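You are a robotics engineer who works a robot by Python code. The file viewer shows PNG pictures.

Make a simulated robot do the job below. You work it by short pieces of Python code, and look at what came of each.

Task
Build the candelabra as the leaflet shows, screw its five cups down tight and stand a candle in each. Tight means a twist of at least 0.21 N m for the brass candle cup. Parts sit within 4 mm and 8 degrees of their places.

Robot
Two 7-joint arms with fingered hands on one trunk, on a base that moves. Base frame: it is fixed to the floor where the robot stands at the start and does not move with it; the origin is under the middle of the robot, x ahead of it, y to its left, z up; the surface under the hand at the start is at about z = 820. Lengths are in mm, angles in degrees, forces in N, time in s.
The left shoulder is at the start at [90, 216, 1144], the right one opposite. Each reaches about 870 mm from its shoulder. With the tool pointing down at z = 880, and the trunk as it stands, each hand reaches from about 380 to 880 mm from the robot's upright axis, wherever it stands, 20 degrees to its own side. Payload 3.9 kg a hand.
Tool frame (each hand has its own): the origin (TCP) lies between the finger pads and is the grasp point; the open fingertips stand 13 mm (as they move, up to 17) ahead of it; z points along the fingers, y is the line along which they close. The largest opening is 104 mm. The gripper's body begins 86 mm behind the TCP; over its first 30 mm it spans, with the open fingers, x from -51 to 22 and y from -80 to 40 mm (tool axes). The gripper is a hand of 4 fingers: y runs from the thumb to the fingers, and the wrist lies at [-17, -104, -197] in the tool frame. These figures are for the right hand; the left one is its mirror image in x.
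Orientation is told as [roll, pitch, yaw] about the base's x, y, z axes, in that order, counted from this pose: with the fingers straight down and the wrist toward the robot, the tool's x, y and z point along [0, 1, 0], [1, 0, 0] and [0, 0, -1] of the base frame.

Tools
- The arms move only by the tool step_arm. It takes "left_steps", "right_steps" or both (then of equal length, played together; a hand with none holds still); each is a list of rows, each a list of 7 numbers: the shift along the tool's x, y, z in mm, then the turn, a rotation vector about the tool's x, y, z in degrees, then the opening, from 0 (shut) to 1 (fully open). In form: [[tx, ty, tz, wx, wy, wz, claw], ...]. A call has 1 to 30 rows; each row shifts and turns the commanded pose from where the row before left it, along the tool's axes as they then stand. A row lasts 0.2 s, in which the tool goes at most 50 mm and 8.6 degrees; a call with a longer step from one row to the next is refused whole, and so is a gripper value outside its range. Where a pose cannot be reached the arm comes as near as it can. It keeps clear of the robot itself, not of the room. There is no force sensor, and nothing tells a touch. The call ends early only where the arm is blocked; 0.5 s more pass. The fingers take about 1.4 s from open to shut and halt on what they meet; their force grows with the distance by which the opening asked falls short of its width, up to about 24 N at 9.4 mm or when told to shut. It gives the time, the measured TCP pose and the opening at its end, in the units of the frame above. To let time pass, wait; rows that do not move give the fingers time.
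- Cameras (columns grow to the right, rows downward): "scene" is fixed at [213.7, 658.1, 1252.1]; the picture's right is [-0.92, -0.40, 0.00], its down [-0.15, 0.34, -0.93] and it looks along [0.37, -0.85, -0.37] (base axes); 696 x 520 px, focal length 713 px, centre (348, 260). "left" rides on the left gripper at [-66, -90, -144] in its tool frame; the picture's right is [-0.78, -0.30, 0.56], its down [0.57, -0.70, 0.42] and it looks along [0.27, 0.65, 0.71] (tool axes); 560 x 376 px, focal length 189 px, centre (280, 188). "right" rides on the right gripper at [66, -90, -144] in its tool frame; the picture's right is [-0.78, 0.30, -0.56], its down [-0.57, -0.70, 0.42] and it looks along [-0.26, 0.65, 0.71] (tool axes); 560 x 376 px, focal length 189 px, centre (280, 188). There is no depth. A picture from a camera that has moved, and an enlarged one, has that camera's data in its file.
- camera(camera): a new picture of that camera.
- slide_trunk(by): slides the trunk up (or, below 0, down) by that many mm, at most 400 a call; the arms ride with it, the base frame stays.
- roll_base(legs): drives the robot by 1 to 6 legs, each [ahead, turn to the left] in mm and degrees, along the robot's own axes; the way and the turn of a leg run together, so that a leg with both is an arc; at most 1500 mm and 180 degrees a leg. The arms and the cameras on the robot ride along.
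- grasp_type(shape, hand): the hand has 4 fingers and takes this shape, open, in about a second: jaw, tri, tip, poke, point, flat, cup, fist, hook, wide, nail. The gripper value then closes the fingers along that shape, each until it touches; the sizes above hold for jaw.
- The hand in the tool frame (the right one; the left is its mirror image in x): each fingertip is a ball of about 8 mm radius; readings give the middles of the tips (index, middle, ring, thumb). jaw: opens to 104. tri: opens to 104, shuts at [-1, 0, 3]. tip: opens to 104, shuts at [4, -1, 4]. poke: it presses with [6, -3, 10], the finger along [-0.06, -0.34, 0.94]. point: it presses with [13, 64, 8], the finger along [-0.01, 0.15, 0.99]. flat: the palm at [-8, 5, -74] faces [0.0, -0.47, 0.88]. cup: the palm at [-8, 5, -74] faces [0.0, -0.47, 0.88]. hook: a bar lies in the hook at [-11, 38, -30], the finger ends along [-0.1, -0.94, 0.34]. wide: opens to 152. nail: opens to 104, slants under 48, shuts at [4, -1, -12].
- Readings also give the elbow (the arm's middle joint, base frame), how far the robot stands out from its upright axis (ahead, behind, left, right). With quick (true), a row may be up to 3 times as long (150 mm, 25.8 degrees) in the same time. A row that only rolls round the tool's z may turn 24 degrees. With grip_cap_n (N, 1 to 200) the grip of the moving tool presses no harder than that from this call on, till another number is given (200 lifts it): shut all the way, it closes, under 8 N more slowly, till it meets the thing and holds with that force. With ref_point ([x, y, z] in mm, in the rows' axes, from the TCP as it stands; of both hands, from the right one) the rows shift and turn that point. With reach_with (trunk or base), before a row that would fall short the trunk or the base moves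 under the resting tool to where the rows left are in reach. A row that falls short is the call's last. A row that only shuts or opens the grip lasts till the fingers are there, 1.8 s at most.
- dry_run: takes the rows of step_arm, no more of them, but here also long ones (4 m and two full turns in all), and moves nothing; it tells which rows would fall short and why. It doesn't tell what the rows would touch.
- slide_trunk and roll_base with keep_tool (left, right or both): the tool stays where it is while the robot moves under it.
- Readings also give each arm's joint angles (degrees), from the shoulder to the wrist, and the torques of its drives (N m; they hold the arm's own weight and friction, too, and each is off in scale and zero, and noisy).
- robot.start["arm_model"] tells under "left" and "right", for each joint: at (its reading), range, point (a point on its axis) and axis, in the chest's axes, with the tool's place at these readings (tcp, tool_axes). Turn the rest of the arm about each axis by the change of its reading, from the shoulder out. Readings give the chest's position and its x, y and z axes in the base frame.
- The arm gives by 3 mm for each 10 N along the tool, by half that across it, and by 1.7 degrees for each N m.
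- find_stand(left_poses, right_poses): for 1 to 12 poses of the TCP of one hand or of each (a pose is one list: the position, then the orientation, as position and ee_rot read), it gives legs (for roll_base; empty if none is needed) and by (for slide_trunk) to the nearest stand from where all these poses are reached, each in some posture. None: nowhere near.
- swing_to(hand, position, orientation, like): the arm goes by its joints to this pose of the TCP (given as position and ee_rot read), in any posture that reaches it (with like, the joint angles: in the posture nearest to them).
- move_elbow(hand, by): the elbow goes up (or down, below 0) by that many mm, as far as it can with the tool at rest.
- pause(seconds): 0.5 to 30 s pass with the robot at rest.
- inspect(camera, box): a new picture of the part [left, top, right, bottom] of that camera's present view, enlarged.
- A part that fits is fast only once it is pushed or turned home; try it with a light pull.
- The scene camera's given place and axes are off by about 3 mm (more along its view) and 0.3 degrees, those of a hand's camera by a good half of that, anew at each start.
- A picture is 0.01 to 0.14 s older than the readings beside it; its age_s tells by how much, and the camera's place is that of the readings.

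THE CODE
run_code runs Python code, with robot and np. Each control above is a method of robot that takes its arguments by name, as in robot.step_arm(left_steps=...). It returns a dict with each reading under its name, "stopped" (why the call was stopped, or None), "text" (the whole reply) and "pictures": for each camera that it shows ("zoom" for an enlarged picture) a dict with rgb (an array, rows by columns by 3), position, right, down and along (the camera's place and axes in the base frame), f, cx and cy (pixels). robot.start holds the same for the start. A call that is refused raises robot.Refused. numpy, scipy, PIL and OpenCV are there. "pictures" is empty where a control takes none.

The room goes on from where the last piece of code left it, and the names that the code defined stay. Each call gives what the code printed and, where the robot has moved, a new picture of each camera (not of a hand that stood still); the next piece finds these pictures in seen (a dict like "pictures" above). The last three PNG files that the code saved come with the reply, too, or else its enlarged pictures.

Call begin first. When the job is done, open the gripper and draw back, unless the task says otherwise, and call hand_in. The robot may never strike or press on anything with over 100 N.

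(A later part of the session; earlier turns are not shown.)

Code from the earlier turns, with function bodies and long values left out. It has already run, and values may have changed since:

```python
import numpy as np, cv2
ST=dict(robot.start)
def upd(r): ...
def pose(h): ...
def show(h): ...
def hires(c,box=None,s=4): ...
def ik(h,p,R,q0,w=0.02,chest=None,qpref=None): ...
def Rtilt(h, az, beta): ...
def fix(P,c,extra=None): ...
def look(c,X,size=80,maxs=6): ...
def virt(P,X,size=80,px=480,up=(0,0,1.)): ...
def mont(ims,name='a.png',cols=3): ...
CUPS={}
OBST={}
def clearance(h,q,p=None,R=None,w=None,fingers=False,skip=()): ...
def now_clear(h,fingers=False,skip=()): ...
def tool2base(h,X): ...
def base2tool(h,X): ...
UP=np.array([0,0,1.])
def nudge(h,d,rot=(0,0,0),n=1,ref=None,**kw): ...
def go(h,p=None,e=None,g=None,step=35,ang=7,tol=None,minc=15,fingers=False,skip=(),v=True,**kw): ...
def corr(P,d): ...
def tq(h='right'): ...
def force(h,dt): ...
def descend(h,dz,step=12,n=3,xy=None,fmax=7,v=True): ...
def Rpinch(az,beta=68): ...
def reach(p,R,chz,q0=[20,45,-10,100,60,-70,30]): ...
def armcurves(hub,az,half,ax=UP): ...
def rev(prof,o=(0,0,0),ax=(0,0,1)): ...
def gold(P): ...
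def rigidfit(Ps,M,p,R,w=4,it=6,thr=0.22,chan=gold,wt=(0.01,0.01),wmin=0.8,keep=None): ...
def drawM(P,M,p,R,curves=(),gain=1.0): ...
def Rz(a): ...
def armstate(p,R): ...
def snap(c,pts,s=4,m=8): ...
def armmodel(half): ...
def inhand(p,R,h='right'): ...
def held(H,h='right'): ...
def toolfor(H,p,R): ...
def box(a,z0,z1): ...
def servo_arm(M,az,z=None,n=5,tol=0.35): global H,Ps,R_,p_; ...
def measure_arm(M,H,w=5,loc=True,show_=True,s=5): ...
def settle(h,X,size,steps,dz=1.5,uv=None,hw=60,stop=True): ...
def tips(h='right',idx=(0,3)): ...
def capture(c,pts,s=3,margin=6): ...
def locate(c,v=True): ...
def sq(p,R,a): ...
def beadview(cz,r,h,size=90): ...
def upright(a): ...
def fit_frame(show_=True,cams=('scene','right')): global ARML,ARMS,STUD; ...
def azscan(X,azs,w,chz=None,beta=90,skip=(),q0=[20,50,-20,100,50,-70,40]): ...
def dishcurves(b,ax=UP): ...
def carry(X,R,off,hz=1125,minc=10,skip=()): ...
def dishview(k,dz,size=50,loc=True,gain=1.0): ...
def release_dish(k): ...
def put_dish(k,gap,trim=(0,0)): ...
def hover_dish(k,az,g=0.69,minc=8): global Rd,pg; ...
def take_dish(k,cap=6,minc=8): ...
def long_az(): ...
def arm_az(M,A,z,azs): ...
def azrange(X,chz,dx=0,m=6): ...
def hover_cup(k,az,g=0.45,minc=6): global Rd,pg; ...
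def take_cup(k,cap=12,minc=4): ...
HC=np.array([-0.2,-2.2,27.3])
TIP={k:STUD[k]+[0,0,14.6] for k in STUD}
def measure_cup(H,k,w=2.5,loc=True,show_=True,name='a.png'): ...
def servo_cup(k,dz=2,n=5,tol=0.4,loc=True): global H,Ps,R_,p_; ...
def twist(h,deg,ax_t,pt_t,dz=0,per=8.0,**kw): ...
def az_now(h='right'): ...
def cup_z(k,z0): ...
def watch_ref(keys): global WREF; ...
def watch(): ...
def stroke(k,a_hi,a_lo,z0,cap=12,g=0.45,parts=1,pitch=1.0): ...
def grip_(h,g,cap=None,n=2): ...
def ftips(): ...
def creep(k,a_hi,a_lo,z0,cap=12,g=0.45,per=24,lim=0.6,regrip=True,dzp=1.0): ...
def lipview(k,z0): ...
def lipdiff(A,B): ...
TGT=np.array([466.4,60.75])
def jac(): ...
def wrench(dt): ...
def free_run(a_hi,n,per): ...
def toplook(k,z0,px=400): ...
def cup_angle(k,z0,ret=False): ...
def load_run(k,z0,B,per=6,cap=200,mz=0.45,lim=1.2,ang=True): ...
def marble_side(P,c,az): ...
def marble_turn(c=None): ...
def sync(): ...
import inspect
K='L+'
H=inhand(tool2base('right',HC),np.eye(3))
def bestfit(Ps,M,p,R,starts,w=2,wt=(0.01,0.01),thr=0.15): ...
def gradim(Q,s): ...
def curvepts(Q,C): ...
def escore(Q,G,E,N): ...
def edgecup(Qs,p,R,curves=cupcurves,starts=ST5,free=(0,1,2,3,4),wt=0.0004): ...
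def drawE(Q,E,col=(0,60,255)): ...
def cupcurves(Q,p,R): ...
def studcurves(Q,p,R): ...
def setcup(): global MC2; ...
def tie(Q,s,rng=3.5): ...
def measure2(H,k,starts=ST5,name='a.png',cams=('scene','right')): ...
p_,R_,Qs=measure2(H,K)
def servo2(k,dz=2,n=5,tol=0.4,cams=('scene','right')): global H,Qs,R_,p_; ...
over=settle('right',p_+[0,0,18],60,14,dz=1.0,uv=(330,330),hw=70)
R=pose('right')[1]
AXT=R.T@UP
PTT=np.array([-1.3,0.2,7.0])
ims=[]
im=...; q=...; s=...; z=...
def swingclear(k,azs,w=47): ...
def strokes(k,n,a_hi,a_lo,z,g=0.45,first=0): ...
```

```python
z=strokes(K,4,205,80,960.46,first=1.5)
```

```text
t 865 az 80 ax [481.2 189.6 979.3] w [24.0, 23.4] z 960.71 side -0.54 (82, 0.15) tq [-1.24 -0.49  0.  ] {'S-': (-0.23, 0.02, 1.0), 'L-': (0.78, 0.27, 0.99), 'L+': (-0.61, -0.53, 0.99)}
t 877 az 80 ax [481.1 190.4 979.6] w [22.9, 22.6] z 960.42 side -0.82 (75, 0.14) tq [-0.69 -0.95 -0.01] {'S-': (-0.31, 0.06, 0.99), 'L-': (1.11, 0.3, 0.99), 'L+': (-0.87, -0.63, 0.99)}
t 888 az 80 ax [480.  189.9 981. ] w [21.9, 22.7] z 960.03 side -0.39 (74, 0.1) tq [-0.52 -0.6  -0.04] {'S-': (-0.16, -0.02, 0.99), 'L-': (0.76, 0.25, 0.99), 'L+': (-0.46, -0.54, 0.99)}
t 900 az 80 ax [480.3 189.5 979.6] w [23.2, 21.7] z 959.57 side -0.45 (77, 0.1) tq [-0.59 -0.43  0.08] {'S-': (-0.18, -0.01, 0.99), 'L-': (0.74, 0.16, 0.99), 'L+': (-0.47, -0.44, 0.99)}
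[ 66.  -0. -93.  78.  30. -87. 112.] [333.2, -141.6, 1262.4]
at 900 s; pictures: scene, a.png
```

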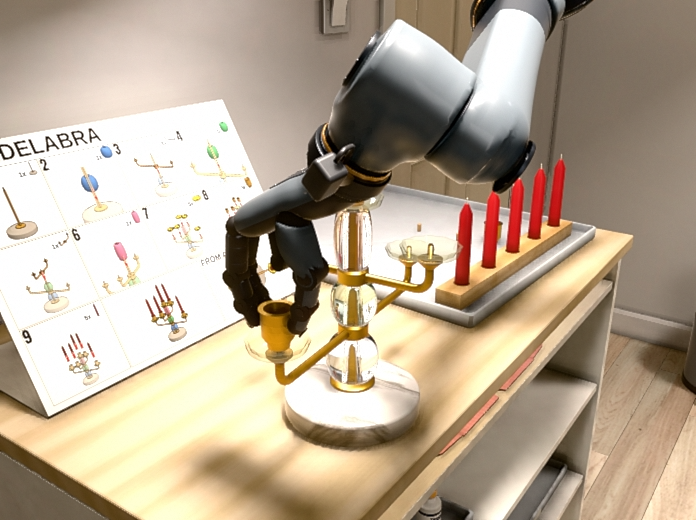

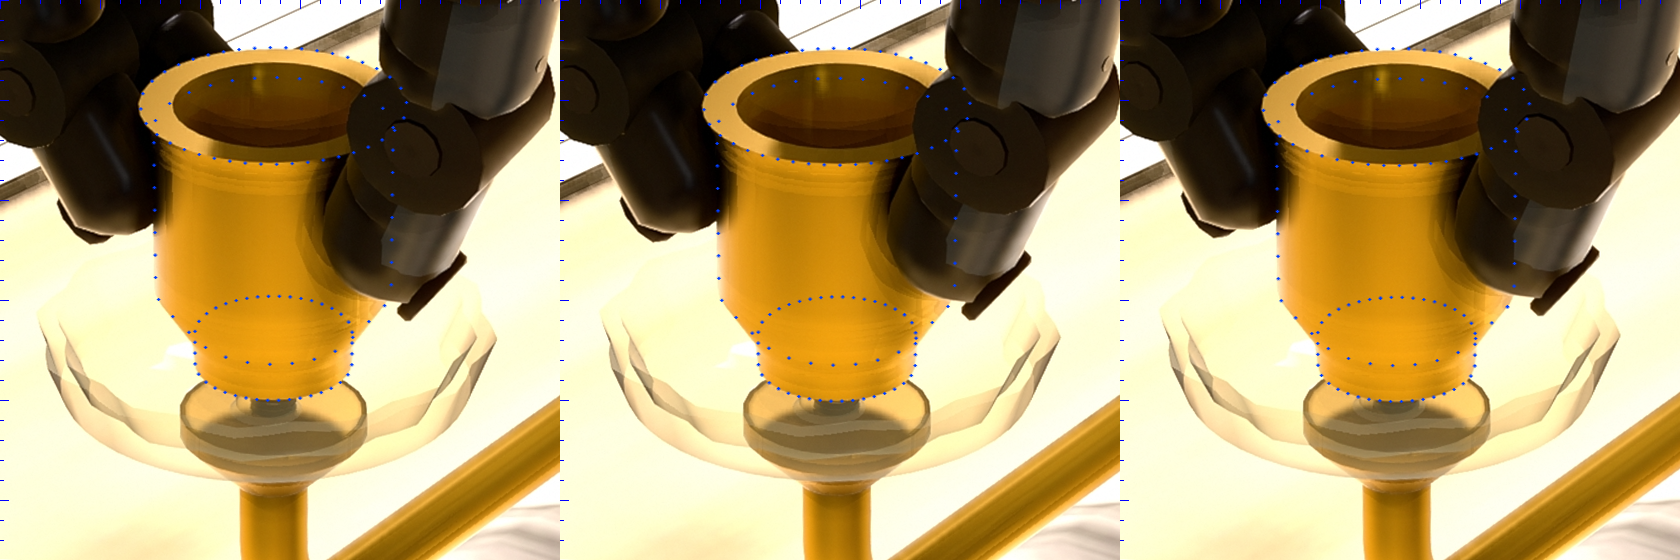

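```python
grip_('right',0.45);r=upd(robot.move_elbow(hand='right',by=-70));show('right')
z=strokes(K,5,205,80,z,first=-1.5)
```

```text
right [480.4 191.6 987.6] [ -1.4  -0.7 -10. ] w 47.4 q [ 49.1  -5.  -78.3  73.6   8.7 -91.   97.5] elb [ 285.  -139.  1197.7] t 902.8
t 914 az 80 ax [480.6 189.6 979.1] w [20.2, 21.3] z 959.32 side -0.40 (76, 0.15) tq [-0.96 -0.43  0.  ] {'S-': (-0.18, -0.03, 1.0), 'L-': (0.77, 0.19, 0.99), 'L+': (-0.47, -0.53, 0.99)}
t 926 az 80 ax [483.2 191.  978.8] w [20.2, 19.4] z 959.22 side -0.71 (71, 0.15) tq [-0.43 -0.98 -0.09] {'S-': (-0.26, 0.03, 0.99), 'L-': (1.24, 0.3, 0.99), 'L+': (-0.79, -0.76, 0.99)}
t 937 az 81 ax [483.  191.2 979. ] w [20.6, 20.5] z 958.92 side -0.84 (74, 0.15) tq [-0.46 -1.22 -0.06] {'S-': (-0.3, 0.05, 0.99), 'L-': (1.39, 0.3, 0.99), 'L+': (-0.93, -0.83, 0.99)}
t 948 az 80 ax [481.6 189.9 978.2] w [21.4, 22.9] z 958.42 side -0.85 (78, 0.11) tq [-0.68 -0.62  0.  ] {'S-': (-0.28, 0.09, 0.97), 'L-': (1.32, 0.21, 0.99), 'L+': (-0.88, -0.71, 0.99)}
t 960 az 80 ax [481.9 189.6 979.7] w [22.3, 21.5] z 958.20 side -0.69 (74, 0.13) tq [-0.42 -1.34 -0.06] {'S-': (-0.25, 0.11, 0.96), 'L-': (1.31, 0.29, 0.99), 'L+': (-0.81, -0.81, 0.99)}
[  80.    0. -103.   81.   44.  -80.  122.] [352.1, -125.0, 1315.7]
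at 960 s; pictures: scene, a.png
```

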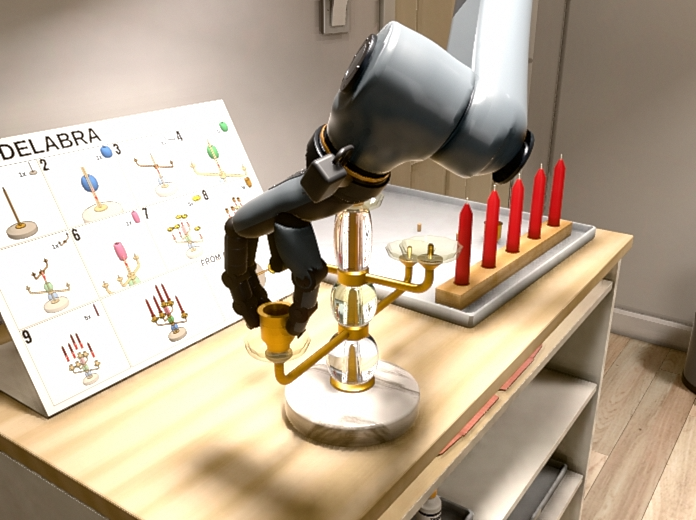

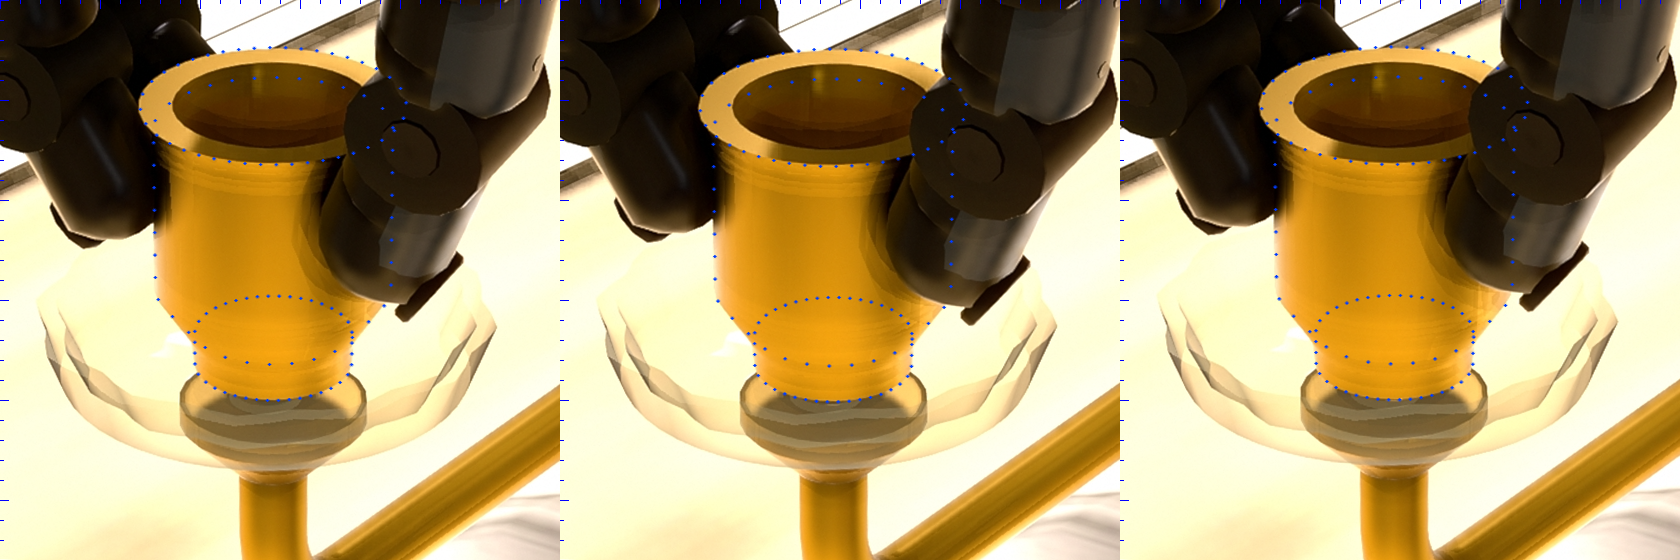

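```python
grip_('right',0.45);r=upd(robot.move_elbow(hand='right',by=-110));show('right')
z=strokes(K,2,205,80,z,first=-0.5)
grip_('right',0.45);r=upd(robot.move_elbow(hand='right',by=-40));show('right')
print(watch())
```

```text
right [481.9 191.6 986.2] [-1.4 -0.7 -9.8] w 47.4 q [ 53.2  -3.2 -81.8  75.   14.  -90.7 101.3] elb [ 297.9 -141.9 1211. ] t 963.0
t 974 az 80 ax [482.2 190.8 978.2] w [21.7, 21.8] z 957.84 side -0.75 (75, 0.15) tq [-0.76 -0.95 -0.02] {'S-': (-0.29, 0.03, 0.99), 'L-': (1.39, 0.27, 0.99), 'L+': (-0.9, -0.82, 0.99)}
t 986 az 80 ax [479.9 191.1 977.1] w [21.8, 21.8] z 957.32 side -0.22 (76, 0.15) tq [-0.76 -0.75  0.11] {'S-': (-0.27, 0.15, 0.99), 'L-': (0.88, 0.19, 0.99), 'L+': (-0.35, -0.5, 0.99)}
[ 62.  -1. -89.  77.  25. -88. 109.] [322.6, -143.9, 1243.5]
right [481.6 191.2 985. ] [-1.8 -0.6 -9.8] w 47.1 q [ 53.   -3.5 -81.8  74.4  13.8 -90.4 100.8] elb [ 297.1 -141.  1212.4] t 988.1
{'S-': (-0.26, 0.05, 0.99), 'L-': (0.91, 0.13, 0.99), 'L+': (-0.41, -0.53, 0.99)}
at 988 s; pictures: scene, right, a.png
```

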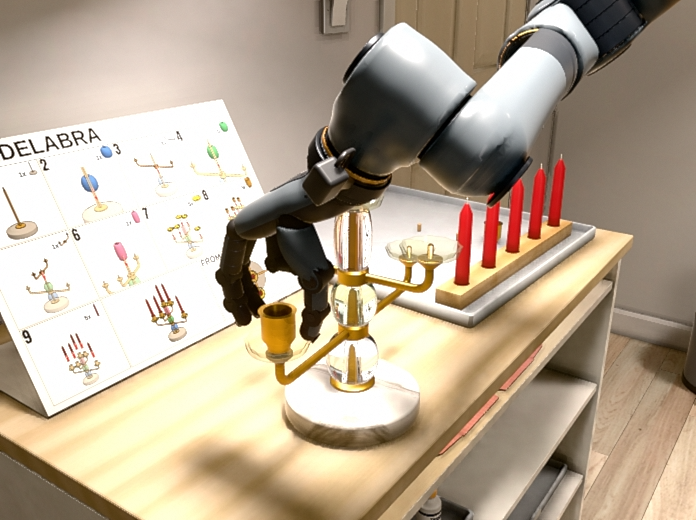

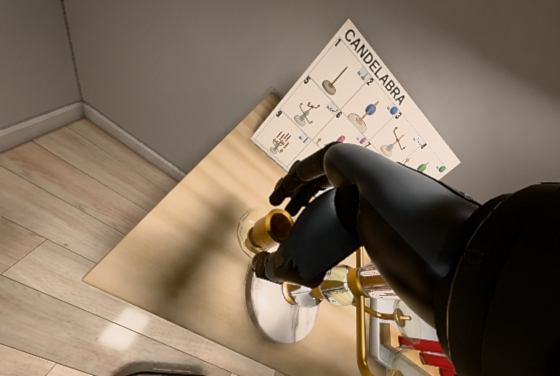

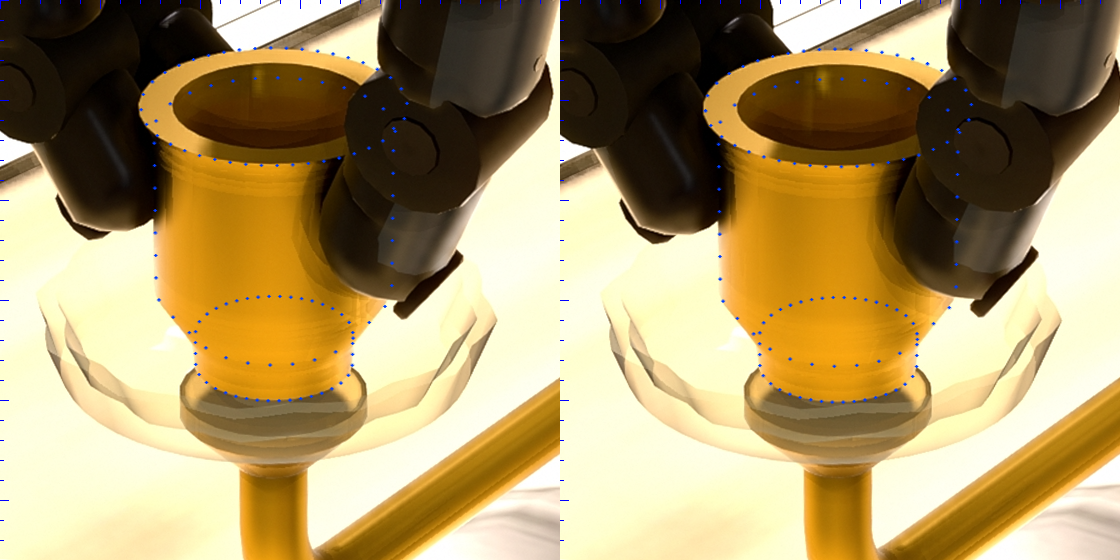

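```python
open('lib11.py','a').write('''
def load_run(k,B,per=6,cap=200,mz=0.42,lim=2.0):
    w0=watch();grip_('right',0,cap);f0=ftips();print('tips',f0[:,:2].ravel());Ms=[];fp=f0;why=None
    for i in range(len(B)):
        twist('right',-per,AXT,PTT,-per/360*0.5,per=6);F,M=wrench(tq()-B[i]);w=watch();mv=max([abs(w[j][0]-w0[j][0]) for j in w if w[j][2]>0.9 and w0[j][2]>0.9]+[0]);f=ftips();Ms.append(-M)
        print('az %.0f'%az_now(),'F',F,'Mz %.2f'%M,'d7 %.2f'%(tq()-B[i])[6],f[:,:2].ravel(),'mv %.2f'%mv)
        if mv>lim: why='frame'
        if len(Ms)>1 and min(Ms[-2:])>mz: why='torque'
        if f[2,0]-fp[2,0]>3.5 or abs(f[2,0]-f0[2,0])>6: why='thumb'
        fp=f
        if why: print('stop:',why);break
    grip_('right',0.45);return why,Ms
def tighten(k,a_hi,n,z0,**kw):
    B=free_run(a_hi,n,6);why,Ms=load_run(k,B,**kw);z,s,q,im=cup_z(k,z0);w=watch();print('z %.2f side %.2f'%(z,s),q,w,np.round(ST['right_joint angles']));mont([im],'a.png');return why,Ms
''')
exec(open('lib11.py').read())
why,Ms=tighten(K,185,14,957.2)
```

```text
tips [  8.4  17.  -11.1  18.7   0.3 -21. ]
az 179 F [ 0.9 -2.8  2.6] Mz -0.11 d7 0.04 [  8.4  17.  -11.1  18.7  -1.9 -21.8] mv 0.33
az 173 F [ 4.3  0.  -3.5] Mz -0.26 d7 0.03 [  8.2  15.8 -10.9  18.9  -2.7 -19.8] mv 0.75
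az 167 F [ 1.8 -2.7 -0.3] Mz -0.26 d7 0.10 [  8.2  15.8 -10.9  18.9  -2.9 -19.8] mv 0.92
az 161 F [ 1.7 -1.6 -0.2] Mz -0.27 d7 0.13 [  8.2  15.8 -11.1  18.6  -1.3 -19.9] mv 1.11
az 155 F [ 0.8 -3.4  0.6] Mz -0.30 d7 0.13 [  8.2  15.8 -11.1  18.6  -1.3 -19.9] mv 1.20
az 149 F [ 0.  -4.4  2. ] Mz -0.19 d7 0.05 [  8.2  15.8 -11.1  19.5  -1.3 -19.9] mv 1.39
az 143 F [-0.6 -4.2  0.9] Mz -0.25 d7 0.09 [  8.2  15.8 -11.1  19.5  -1.3 -19.9] mv 1.52
az 137 F [ 0.8 -0.7 -2.5] Mz -0.25 d7 0.16 [  8.2  15.8 -10.7  18.    0.3 -20.5] mv 1.57
az 131 F [ 0.4 -2.7 -0.3] Mz -0.21 d7 0.07 [  8.2  15.8 -10.7  18.    0.3 -20.5] mv 1.78
az 125 F [ 0.9 -5.2 -0.1] Mz -0.19 d7 -0.04 [  7.9  13.2 -10.8  19.2   5.6 -18.7] mv 1.90
stop: thumb
z 957.90 side -1.98 (104, 0.1) {'S-': (-0.77, 0.57, 0.95), 'L-': (2.79, 0.48, 0.99), 'L+': (-2.14, -1.14, 0.99)} [ 66.  15. -94.  90.  25. -57.  77.]
at 1013 s; pictures: scene, right, a.png
```

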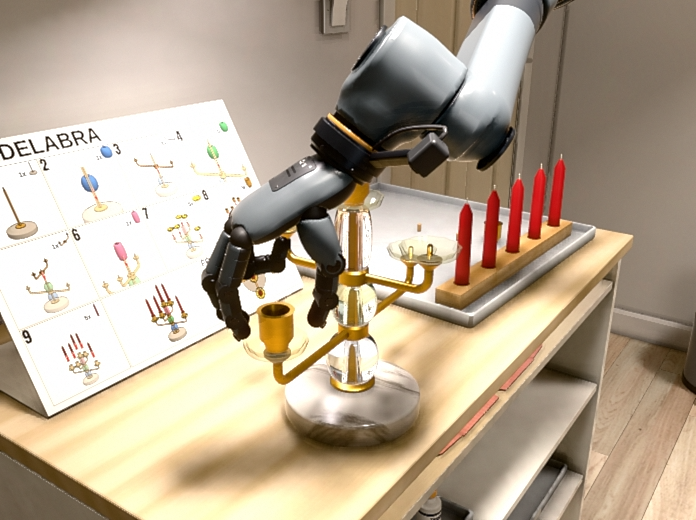

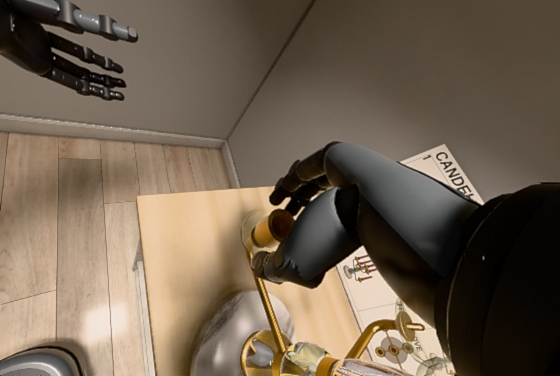

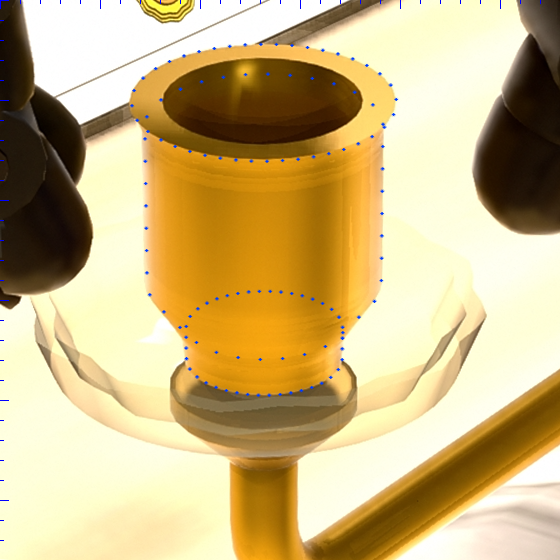

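```python
open('lib11.py','a').write('''
def centre_on(k,z0,name='b.png',gain=0.8):
    "with open fingers: find the standing cup and bring the hand's twist axis onto it"
    p0=np.r_[TIP[k][:2],z0];X=p0+[0,0,14];Qs=[virt(look(c,X,85),X,80,560) for c in ('scene','right')]
    p,R,sc=edgecup(Qs,p0,np.eye(3),curves=cupcurves,starts=[(0,0,0),(2,0,0),(-2,0,0),(0,2,0),(0,-2,0)],free=(0,1,2))
    c=tool2base('right',PTT);d=np.r_[(p-c)[:2],0];print('cup',p,sc[:2],'hand axis',c,'shift',d)
    nudge('right',d*gain);STUD[k]=np.r_[p[:2],STUD[k][2]];TIP[k]=STUD[k]+[0,0,14.6]
    mont([drawE(Q,cupcurves(Q,p,R)[0]) for Q in Qs],name);return p
''')
exec(open('lib11.py').read())
twist('right',165-az_now(),AXT,PTT,0);STUD[K]=STUD[K]+[2.3,-0.3,0];sync()
centre_on(K,957.1)
why,Ms=tighten(K,175,5,957.1)
why,Ms=tighten(K,135,5,957.1)
```

```text
cup [482.72 189.41 956.95] [np.float64(-1.353), np.float64(-1.353)] hand axis [480.64 190.35 977.93] shift [ 2.08 -0.94  0.  ]
tips [  8.   17.  -11.4  18.3   0.3 -19.1]
az 169 F [ 3.  -1.7 -0.3] Mz -0.15 d7 -0.01 [  8.   17.  -11.2  20.   -1.8 -18.8] mv 1.37
az 163 F [-0.4 -4.   3.6] Mz -0.14 d7 0.07 [  7.3  16.2 -11.1  18.5  -2.4 -20.6] mv 1.63
az 157 F [ 0.3 -2.3  2.5] Mz -0.08 d7 0.03 [  7.3  16.2 -11.8  20.7  -2.9 -19.1] mv 2.06
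stop: frame
z 957.76 side -2.05 (88, 0.1) {'S-': (-1.36, 0.96, 0.96), 'L-': (4.76, 0.98, 0.94), 'L+': (-2.17, -1.06, 0.99)} [  79.   19. -104.   89.   46.  -28.   48.]
tips [  7.7  18.5 -11.   19.7  -0.1 -17.4]
az 129 F [ 0.2 -1.5  0.1] Mz 0.04 d7 -0.08 [  7.7  18.5 -11.6  21.4  -2.  -17.2] mv 0.17
az 124 F [ 0.7 -0.3 -0.4] Mz -0.21 d7 0.15 [  7.6  17.5 -11.6  21.4  -2.3 -17.9] mv 0.40
az 117 F [-0.7 -2.9  0.1] Mz -0.29 d7 0.13 [  7.6  17.5 -11.6  21.4  -3.2 -17.3] mv 0.61
az 112 F [ 0.1 -4.8 -1.1] Mz -0.26 d7 0.02 [  8.9  16.5 -11.6  21.4   4.  -16.5] mv 0.85
stop: thumb
z 958.07 side -2.80 (103, 0.07) {'S-': (-1.65, 1.25, 0.96), 'L-': (5.5, 1.01, 0.95), 'L+': (-2.87, -1.36, 0.99)} [ 66.  11. -94.  88.  24. -66.  90.]
at 1038 s; pictures: scene, right, b.png, a.png
```

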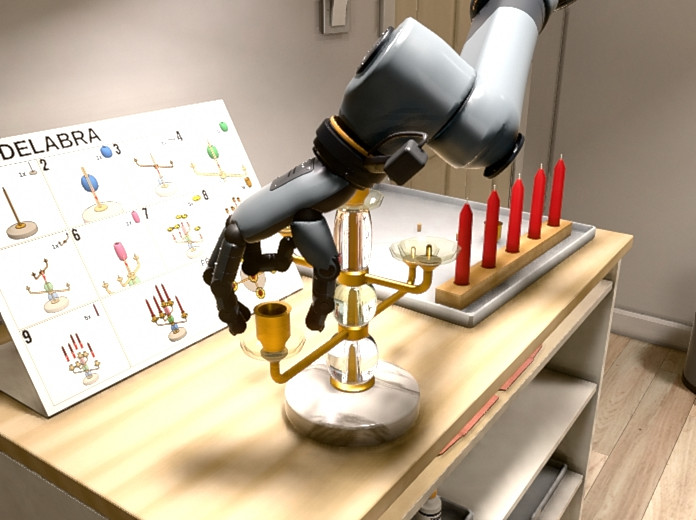

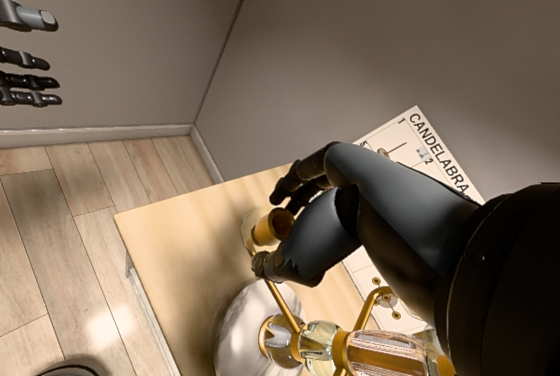

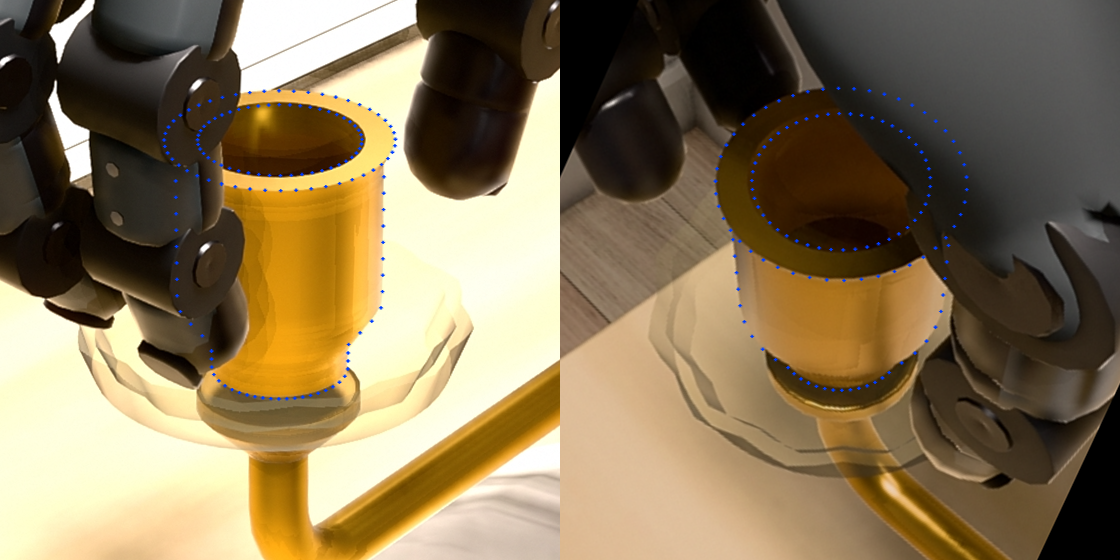

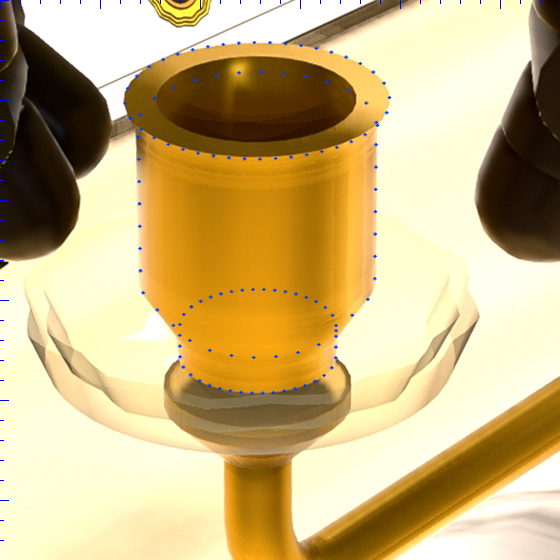

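```python
o=marble_turn();print(o[:3])
twist('right',165-az_now(),AXT,PTT,0)
p0=np.r_[TIP[K][:2],957]+[3,-0.4,0];X=p0+[0,0,14];Qs=[virt(look(c,X,85),X,80,560) for c in ('scene','right')]
p,R,sc=edgecup(Qs,p0,np.eye(3),curves=cupcurves,free=(0,1,2));print(p,sc,np.degrees(np.arctan2(p[1]-TGT[1],p[0]-TGT[0])),base2tool('right',p+[0,0,21]),tool2base('right',PTT))
mont([drawE(Q,cupcurves(Q,p,R)[0]) for Q in Qs],'a.png')
```

```text
(np.float64(-2.0), np.int64(0), np.float32(0.96639806))
[486.77 189.09 957.07] [np.float64(-1.225), np.float64(-1.225), np.float64(-1.225), np.float64(-1.225), np.float64(-1.152)] 80.98332429857918 [-3.65  2.    6.51] [484.05 187.96 977.53]
at 1039 s; pictures: scene, right, a.png
```

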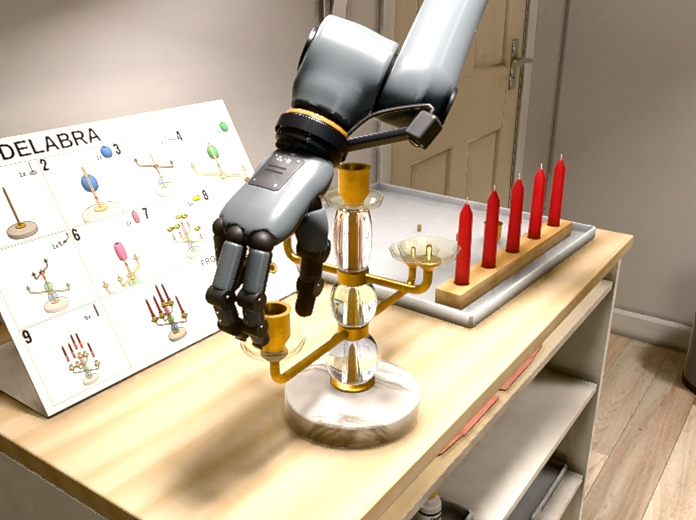

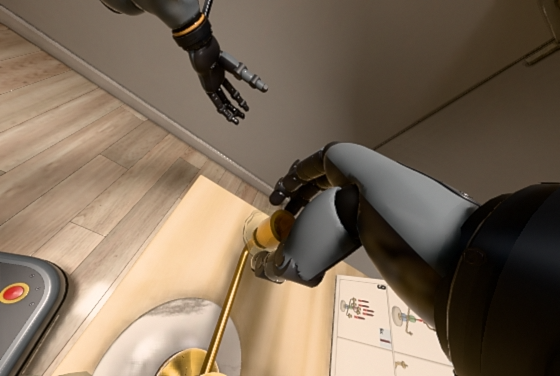

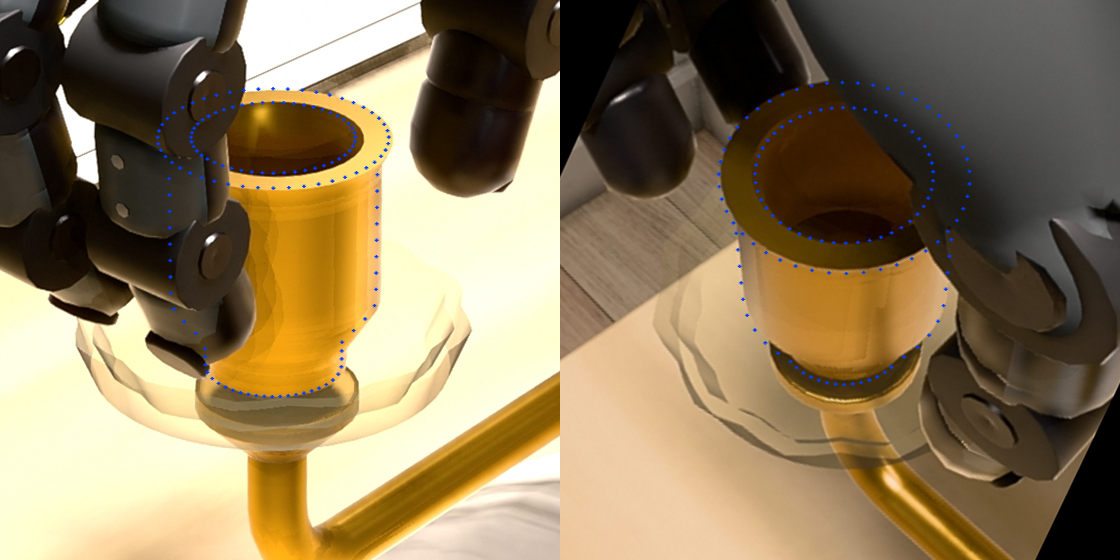

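```python
STUD[K]=np.r_[p[:2],STUD[K][2]];sync()
twist('right',110-az_now(),AXT,PTT,0)
r=upd(robot.move_elbow(hand='right',by=-40))
PTT=np.array([0.3,0.0,7.0])
centre_on(K,957.1,gain=0.9);centre_on(K,957.1,gain=0.6)
watch_ref(['S-','L-','L+'])
why,Ms=tighten(K,108,7,957.1)
```

```text
cup [485.79 190.24 957.53] [np.float64(-1.573), np.float64(-1.573)] hand axis [481.99 189.91 979.39] shift [3.8  0.34 0.  ]
cup [485.92 189.72 957.24] [np.float64(-1.574), np.float64(-1.574)] hand axis [485.89 190.81 978.39] shift [ 0.04 -1.09  0.  ]
tips [  8.3  18.9 -11.   16.9  -0.2 -21.1]
az 102 F [ 1.7 -0.6 -2.3] Mz 0.01 d7 -0.05 [  8.3  18.9 -11.   16.9  -1.1 -20.2] mv 0.54
az 96 F [ 2.3 -1.4 -2.4] Mz -0.02 d7 -0.04 [  7.1  17.1 -10.7  16.7  -2.7 -21.7] mv 0.50
az 90 F [ 2.4 -1.6 -3.3] Mz -0.26 d7 0.14 [  7.1  17.1 -10.5  17.1  -2.1 -20.4] mv 0.54
az 84 F [ 1.2 -1.6 -2.3] Mz -0.31 d7 0.18 [  7.1  17.1 -10.5  17.1  -0.5 -19.6] mv 0.44
az 78 F [-0.9 -1.8 -1.6] Mz -0.36 d7 0.19 [  7.1  17.1 -10.5  17.1  -0.5 -19.6] mv 0.64
az 72 F [ 0.8 -0.6 -3.1] Mz -0.43 d7 0.30 [  7.1  17.1 -11.5  16.7  -0.8 -20. ] mv 0.52
az 67 F [-1.2 -6.6 -3. ] Mz -0.26 d7 -0.06 [  8.   14.2 -10.7  18.    6.5 -19.6] mv 1.20
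stop: thumb
z 956.94 side 1.38 (77, 0.11) {'S-': (0.53, -0.26, 0.99), 'L-': (-1.09, -0.18, 0.99), 'L+': (1.18, 0.49, 1.0)} [ 72.  -6. -96.  70.  41. -91. 124.]
at 1058 s; pictures: scene, right, b.png, a.png
```

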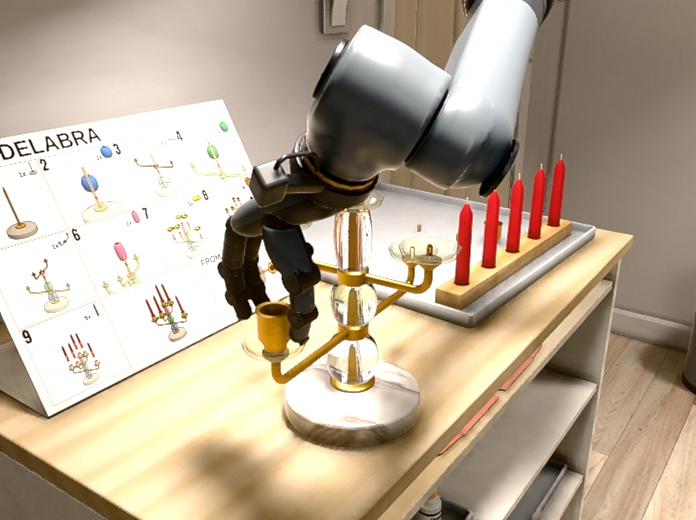

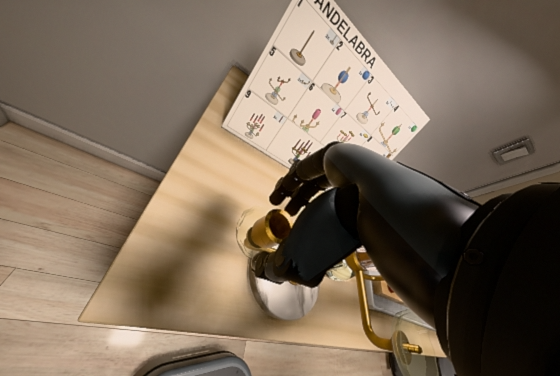

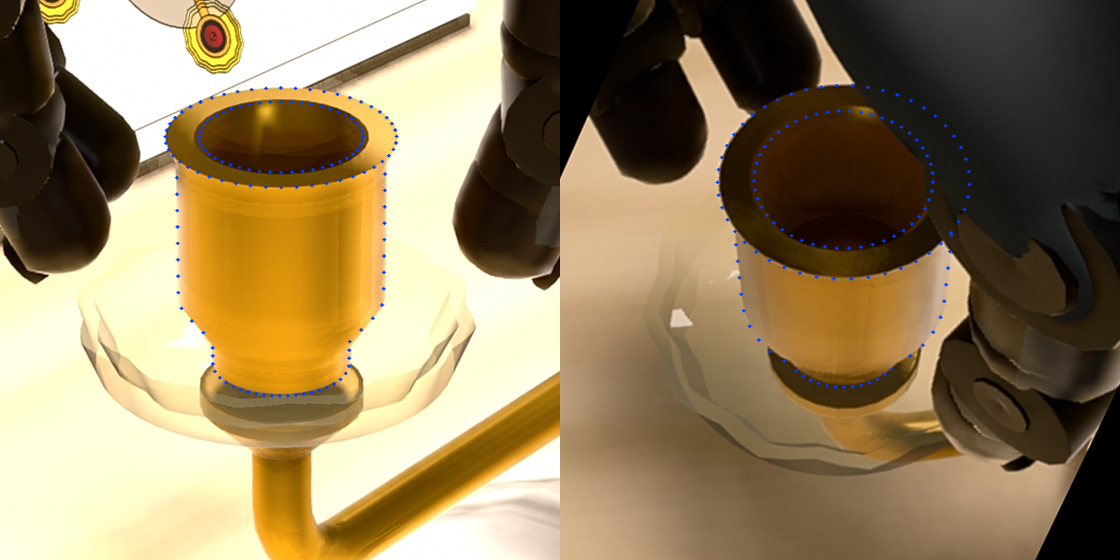

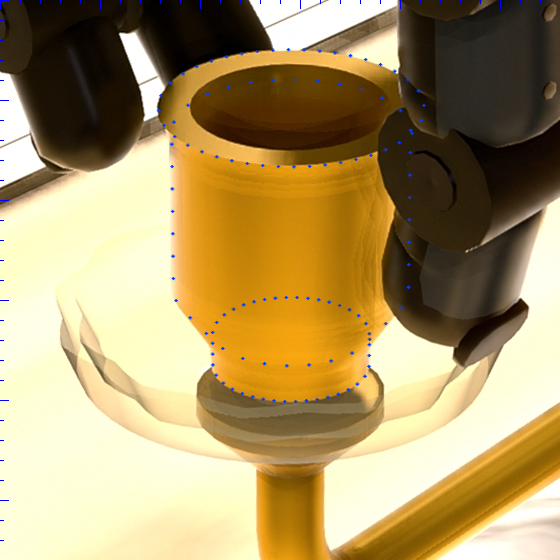

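```python
twist('right',100-az_now(),AXT,PTT,0)
go('right',pose('right')[0]+[0,0,45],step=12,minc=None,v=False)
OBST['cupL+']=0;sync()
go('right',np.r_[pose('right')[0][:2],1150],fingers=True,minc=10)
go('right',[500,10,1150],Rtilt('right',115,90),fingers=True,minc=10)
r=upd(robot.move_elbow(hand='right',by=-60));show('right')
fit_frame();sync()
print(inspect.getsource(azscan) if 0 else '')
azscan(np.r_[CUPS['c5'][:2],854.3],range(-30,200,20),47,chz=1385,skip=('c5',))
```

```text
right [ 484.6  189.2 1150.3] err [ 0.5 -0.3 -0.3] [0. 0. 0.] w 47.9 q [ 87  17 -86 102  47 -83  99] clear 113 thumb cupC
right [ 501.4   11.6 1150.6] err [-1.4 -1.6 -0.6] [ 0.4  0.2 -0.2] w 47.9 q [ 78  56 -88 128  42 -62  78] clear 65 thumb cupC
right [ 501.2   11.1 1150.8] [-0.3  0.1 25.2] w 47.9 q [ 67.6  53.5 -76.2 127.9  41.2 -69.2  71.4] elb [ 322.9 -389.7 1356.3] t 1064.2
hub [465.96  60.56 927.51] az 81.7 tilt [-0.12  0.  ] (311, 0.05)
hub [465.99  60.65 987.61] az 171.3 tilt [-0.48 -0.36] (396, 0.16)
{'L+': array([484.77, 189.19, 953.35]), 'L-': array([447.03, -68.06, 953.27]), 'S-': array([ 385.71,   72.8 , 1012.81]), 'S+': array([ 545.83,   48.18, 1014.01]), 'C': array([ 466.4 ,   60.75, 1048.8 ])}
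at 1064 s; pictures: scene, right, a.png
```

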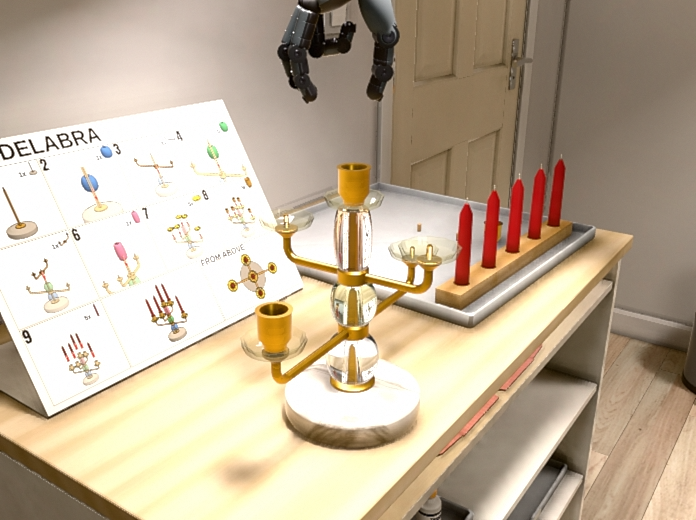

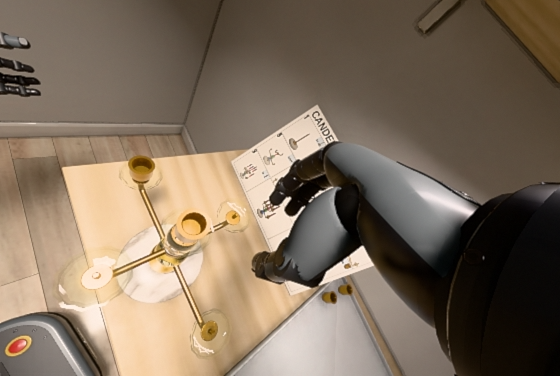

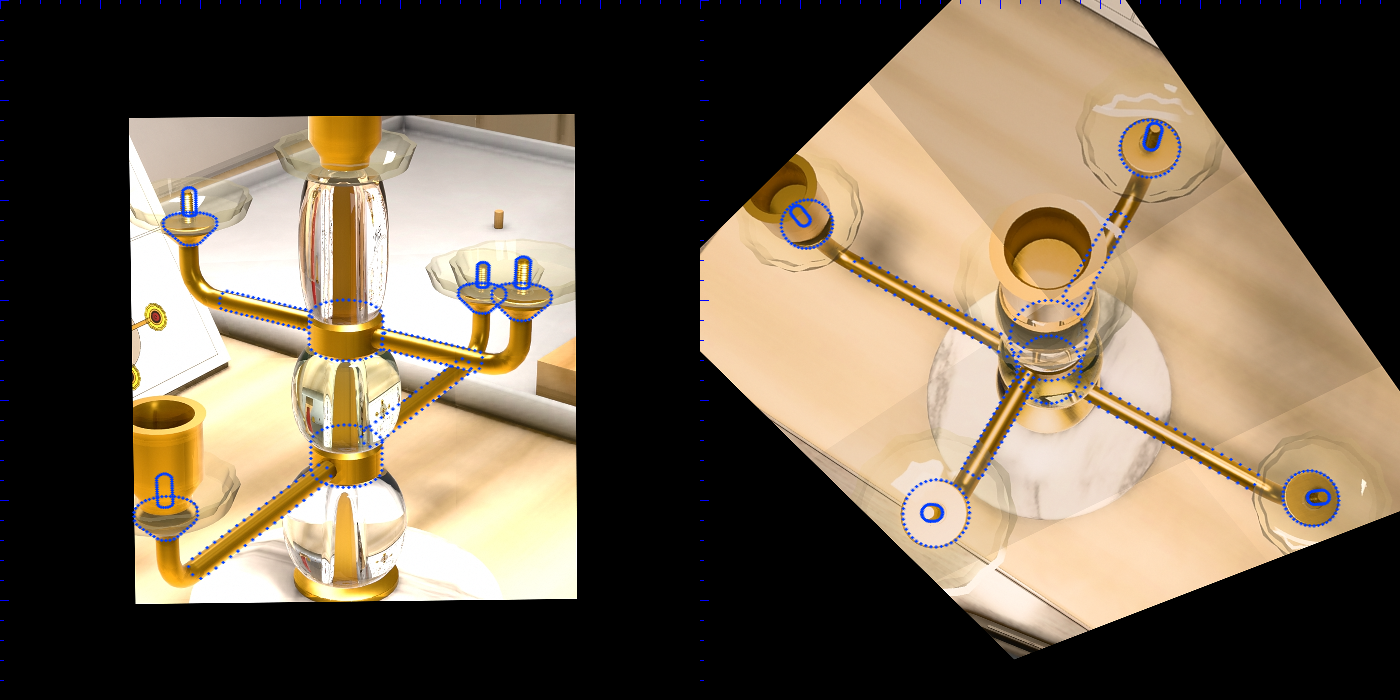

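```python
for chz in [1385,1325]:
    print(chz,azscan(np.r_[CUPS['c5'][:2],854.3],range(-30,260,15),47,chz=chz,skip=('c5',)))
print(azscan(STUD['L-']+[0,0,31],range(60,260,15),47,chz=1385,skip=('dishL-','L-1')))
```

```text
1385 -30:ok m18 c13(palm) | -15:ok m25 c12(wrist) | 0:ok m33 c2(wrist) | 15:ok m43 c-1(wrist) | 30:ok m54 c-12(wrist) | 45:ok m52 c-23(wrist) | 60:ok m50 c-28(wrist) | 75:ok m49 c-23(wrist) | 90:ok m53 c-15(cam) | 105:ok m55 c-15(cam) | 120:ok m58 c-1(cam) | 135:ok m55 c10(cam) | 150:ok m44 c0(cam) | 165:ok m35 c4(cam) | 180:ok m27 c22(cam) | 195:ok m23 c33(index2) | 210:X m19 c22(index) | 225:X m14 c13(index) | 240:X m3 c8(index) | 255:X m3 c11(index)
1325 -30:ok m9 c13(palm) | -15:ok m16 c12(wrist) | 0:ok m25 c2(wrist) | 15:ok m35 c-1(wrist) | 30:ok m44 c-12(wrist) | 45:ok m43 c-23(wrist) | 60:ok m42 c-28(wrist) | 75:ok m42 c-23(wrist) | 90:ok m44 c-15(cam) | 105:ok m47 c-15(cam) | 120:ok m53 c-1(cam) | 135:ok m51 c10(cam) | 150:ok m41 c0(cam) | 165:ok m31 c4(cam) | 180:ok m24 c22(cam) | 195:ok m17 c33(index2) | 210:ok m13 c22(index) | 225:ok m10 c13(index) | 240:ok m9 c8(index) | 255:ok m8 c11(index)
60:ok m15 c53(cam) | 75:ok m25 c57(thumb) | 90:ok m23 c57(index) | 105:ok m21 c55(index) | 120:ok m19 c53(index) | 135:ok m19 c51(index) | 150:ok m21 c50(index) | 165:ok m24 c51(index) | 180:ok m29 c50(middle) | 195:ok m34 c50(palm) | 210:ok m32 c48(palm) | 225:ok m23 c47(ring2) | 240:ok m15 c50(ring2) | 255:ok m9 c54(palm)
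at 1064 s; pictures: none, as the robot has not moved
```

```python
go('right',[570,-230,1150],Rtilt('right',150,90),fingers=True,minc=15)
go('right',[520,-470,1150],Rtilt('right',190,90),fingers=True,minc=15)
upd(robot.slide_trunk(by=-60));show('right');print(ST['chest position'])
Qs=hover_cup('c5',191,minc=15)
```

```text
right [ 568.9 -231.6 1147. ] err [1.1 1.6 3. ] [-0.6  0.1  0.1] w 47.9 q [ 63  83 -68 110 109 -45 -28] clear 186 middle leaf11
right [ 521.7 -470.5 1154. ] err [-1.7  0.5 -4. ] [-0.   0.   0.1] w 47.9 q [  57   82  -59   67  131  -94 -102] clear 197 index cand2
right [ 520.8 -469.2 1096.6] [ 0.2  0.4 99.9] w 47.9 q [  57.9   81.7  -59.2   67.1  130.4  -94.1 -101.4] elb [ 218.9 -478.2 1345.4] t 1069.4
[-0.2, -0.6, 1327.2]
right [ 442.4 -498.5 1093.5] err [-0.6 -0.8  3.1] [ 0.2 -0.1 -0.2] w 47.9 q [  48   97  -58   81  137  -90 -107] clear 113 index cand3
right [ 441.4 -499.9  888.8] err [0.4 0.6 0.5] [-0.2  0.1  0.3] w 47.9 q [  39   74  -65   60  131  -79 -122] clear 34 index2 cand3
at 1075 s; pictures: scene, right, left, a.png
```

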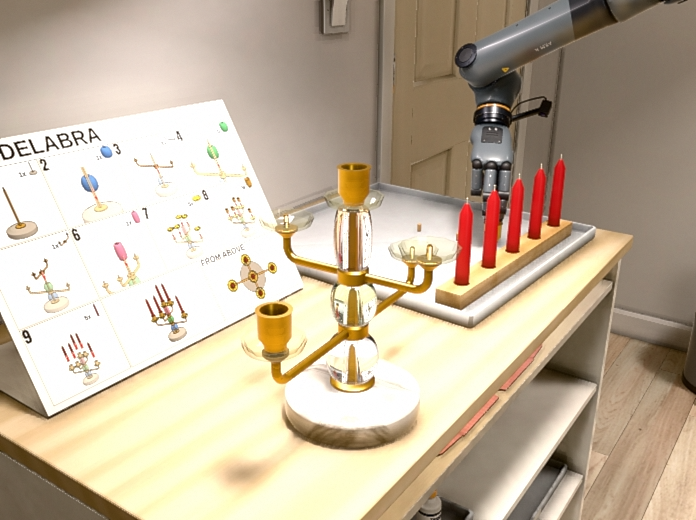

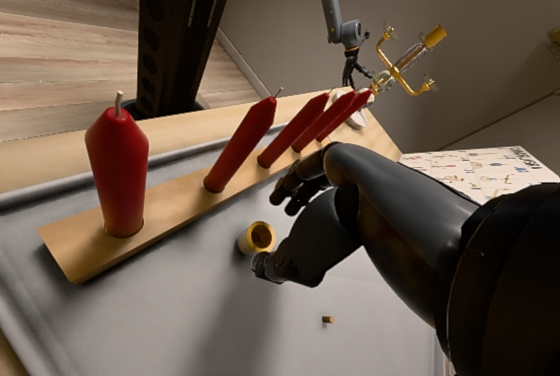

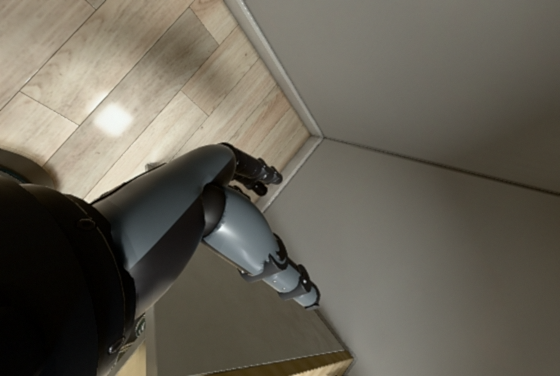

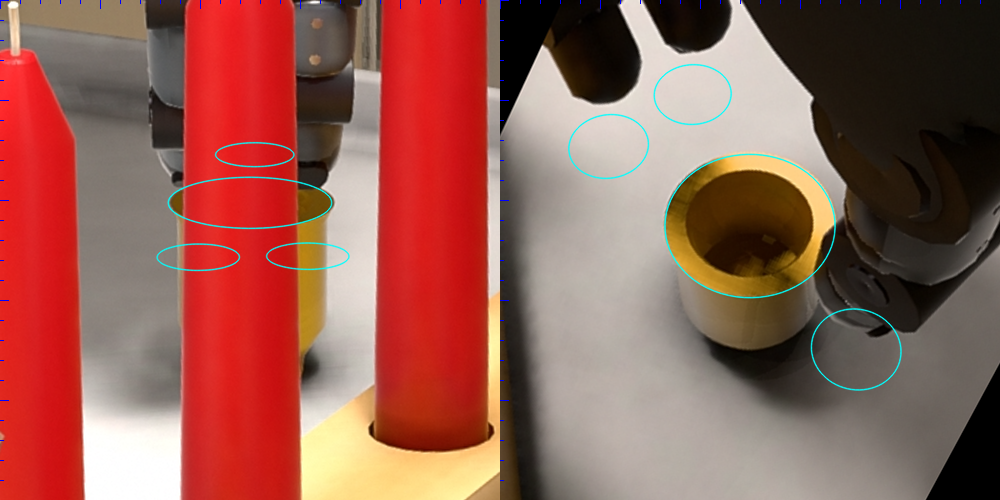

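```python
PCAND=fix(hires('right',[30,60,390,290],3),'right')
take_cup('c5',minc=12)
go('right',np.r_[pose('right')[0][:2],1095],fingers=True,minc=12)
upd(robot.slide_trunk(by=60));print(ST['chest position'])
go('right',[540,-300,1150],Rtilt('right',165,90),fingers=True,minc=15)
r=upd(robot.move_elbow(hand='right',by=-80));show('right')
K='L-';R_=Rtilt('right',150,90)
carry(TIP[K]+[0,0,8],R_,HC,hz=1150,minc=8,skip=('dish'+K,'L-1'))
H=inhand(tool2base('right',HC),np.eye(3));p_,R_,Qs=measure2(H,K)
```

```text
width 35.1 [[9.1, 25.4, 4.4], [-11.2, 24.4, 4.0], [-29.5, -8.0, -54.5], [-0.4, -25.6, 3.0]]
width 25.2 [[9.5, 19.8, 3.8], [-11.3, 18.8, 3.0], [-29.9, -7.2, -57.7], [-0.5, -20.4, 1.9]]
width 24.2 [[8.1, 18.3, 4.8], [-10.6, 17.8, 3.2], [-30.4, -6.0, -63.6], [0.1, -20.3, 2.0]]
23.7 [[8.1, 18.3, 4.8], [-11.0, 18.0, 4.2], [-30.1, -5.2, -63.8], [0.1, -20.3, 2.0]]
right [ 441.1 -496.4 1097.3] err [-0.6 -2.5 -2.3] [ 0.  -0.6  0. ] w 23.6 q [  49   97  -59   82  138  -91 -107] clear 116 index cand3
[0.6, -0.8, 1386.3]
right [ 541.3 -298.  1153.3] err [-1.3 -2.  -3.3] [-0.1  0.1  0.3] w 22.4 q [ 57  88 -61 103 126 -58 -58] clear 191 index cand0
right [ 539.6 -299.4 1152.3] [-0.1 -0.2 74.7] w 22.3 q [ 31.4  77.  -26.6 103.  110.1 -70.4 -50.7] elb [ 184.4 -487.6 1348.6] t 1088.0
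right [ 449.   -66.4 1002.1] err [-1.   0.3  1.1] [ 0.1  0.  -0.1] w 22.1 q [ 25  56 -57 125  46 -49   8] clear 57 index2 dishC
scene [-0.13  0.1 ] 0.69 | right [-0.66  2.59] 0.67 | cup tilt [-1.11  0.61] off [3.13 2.19 8.15] [-1.23 -1.23 -1.1  -1.1  -1.1 ]
at 1095 s; pictures: scene, right, left, c.png, a.png
```

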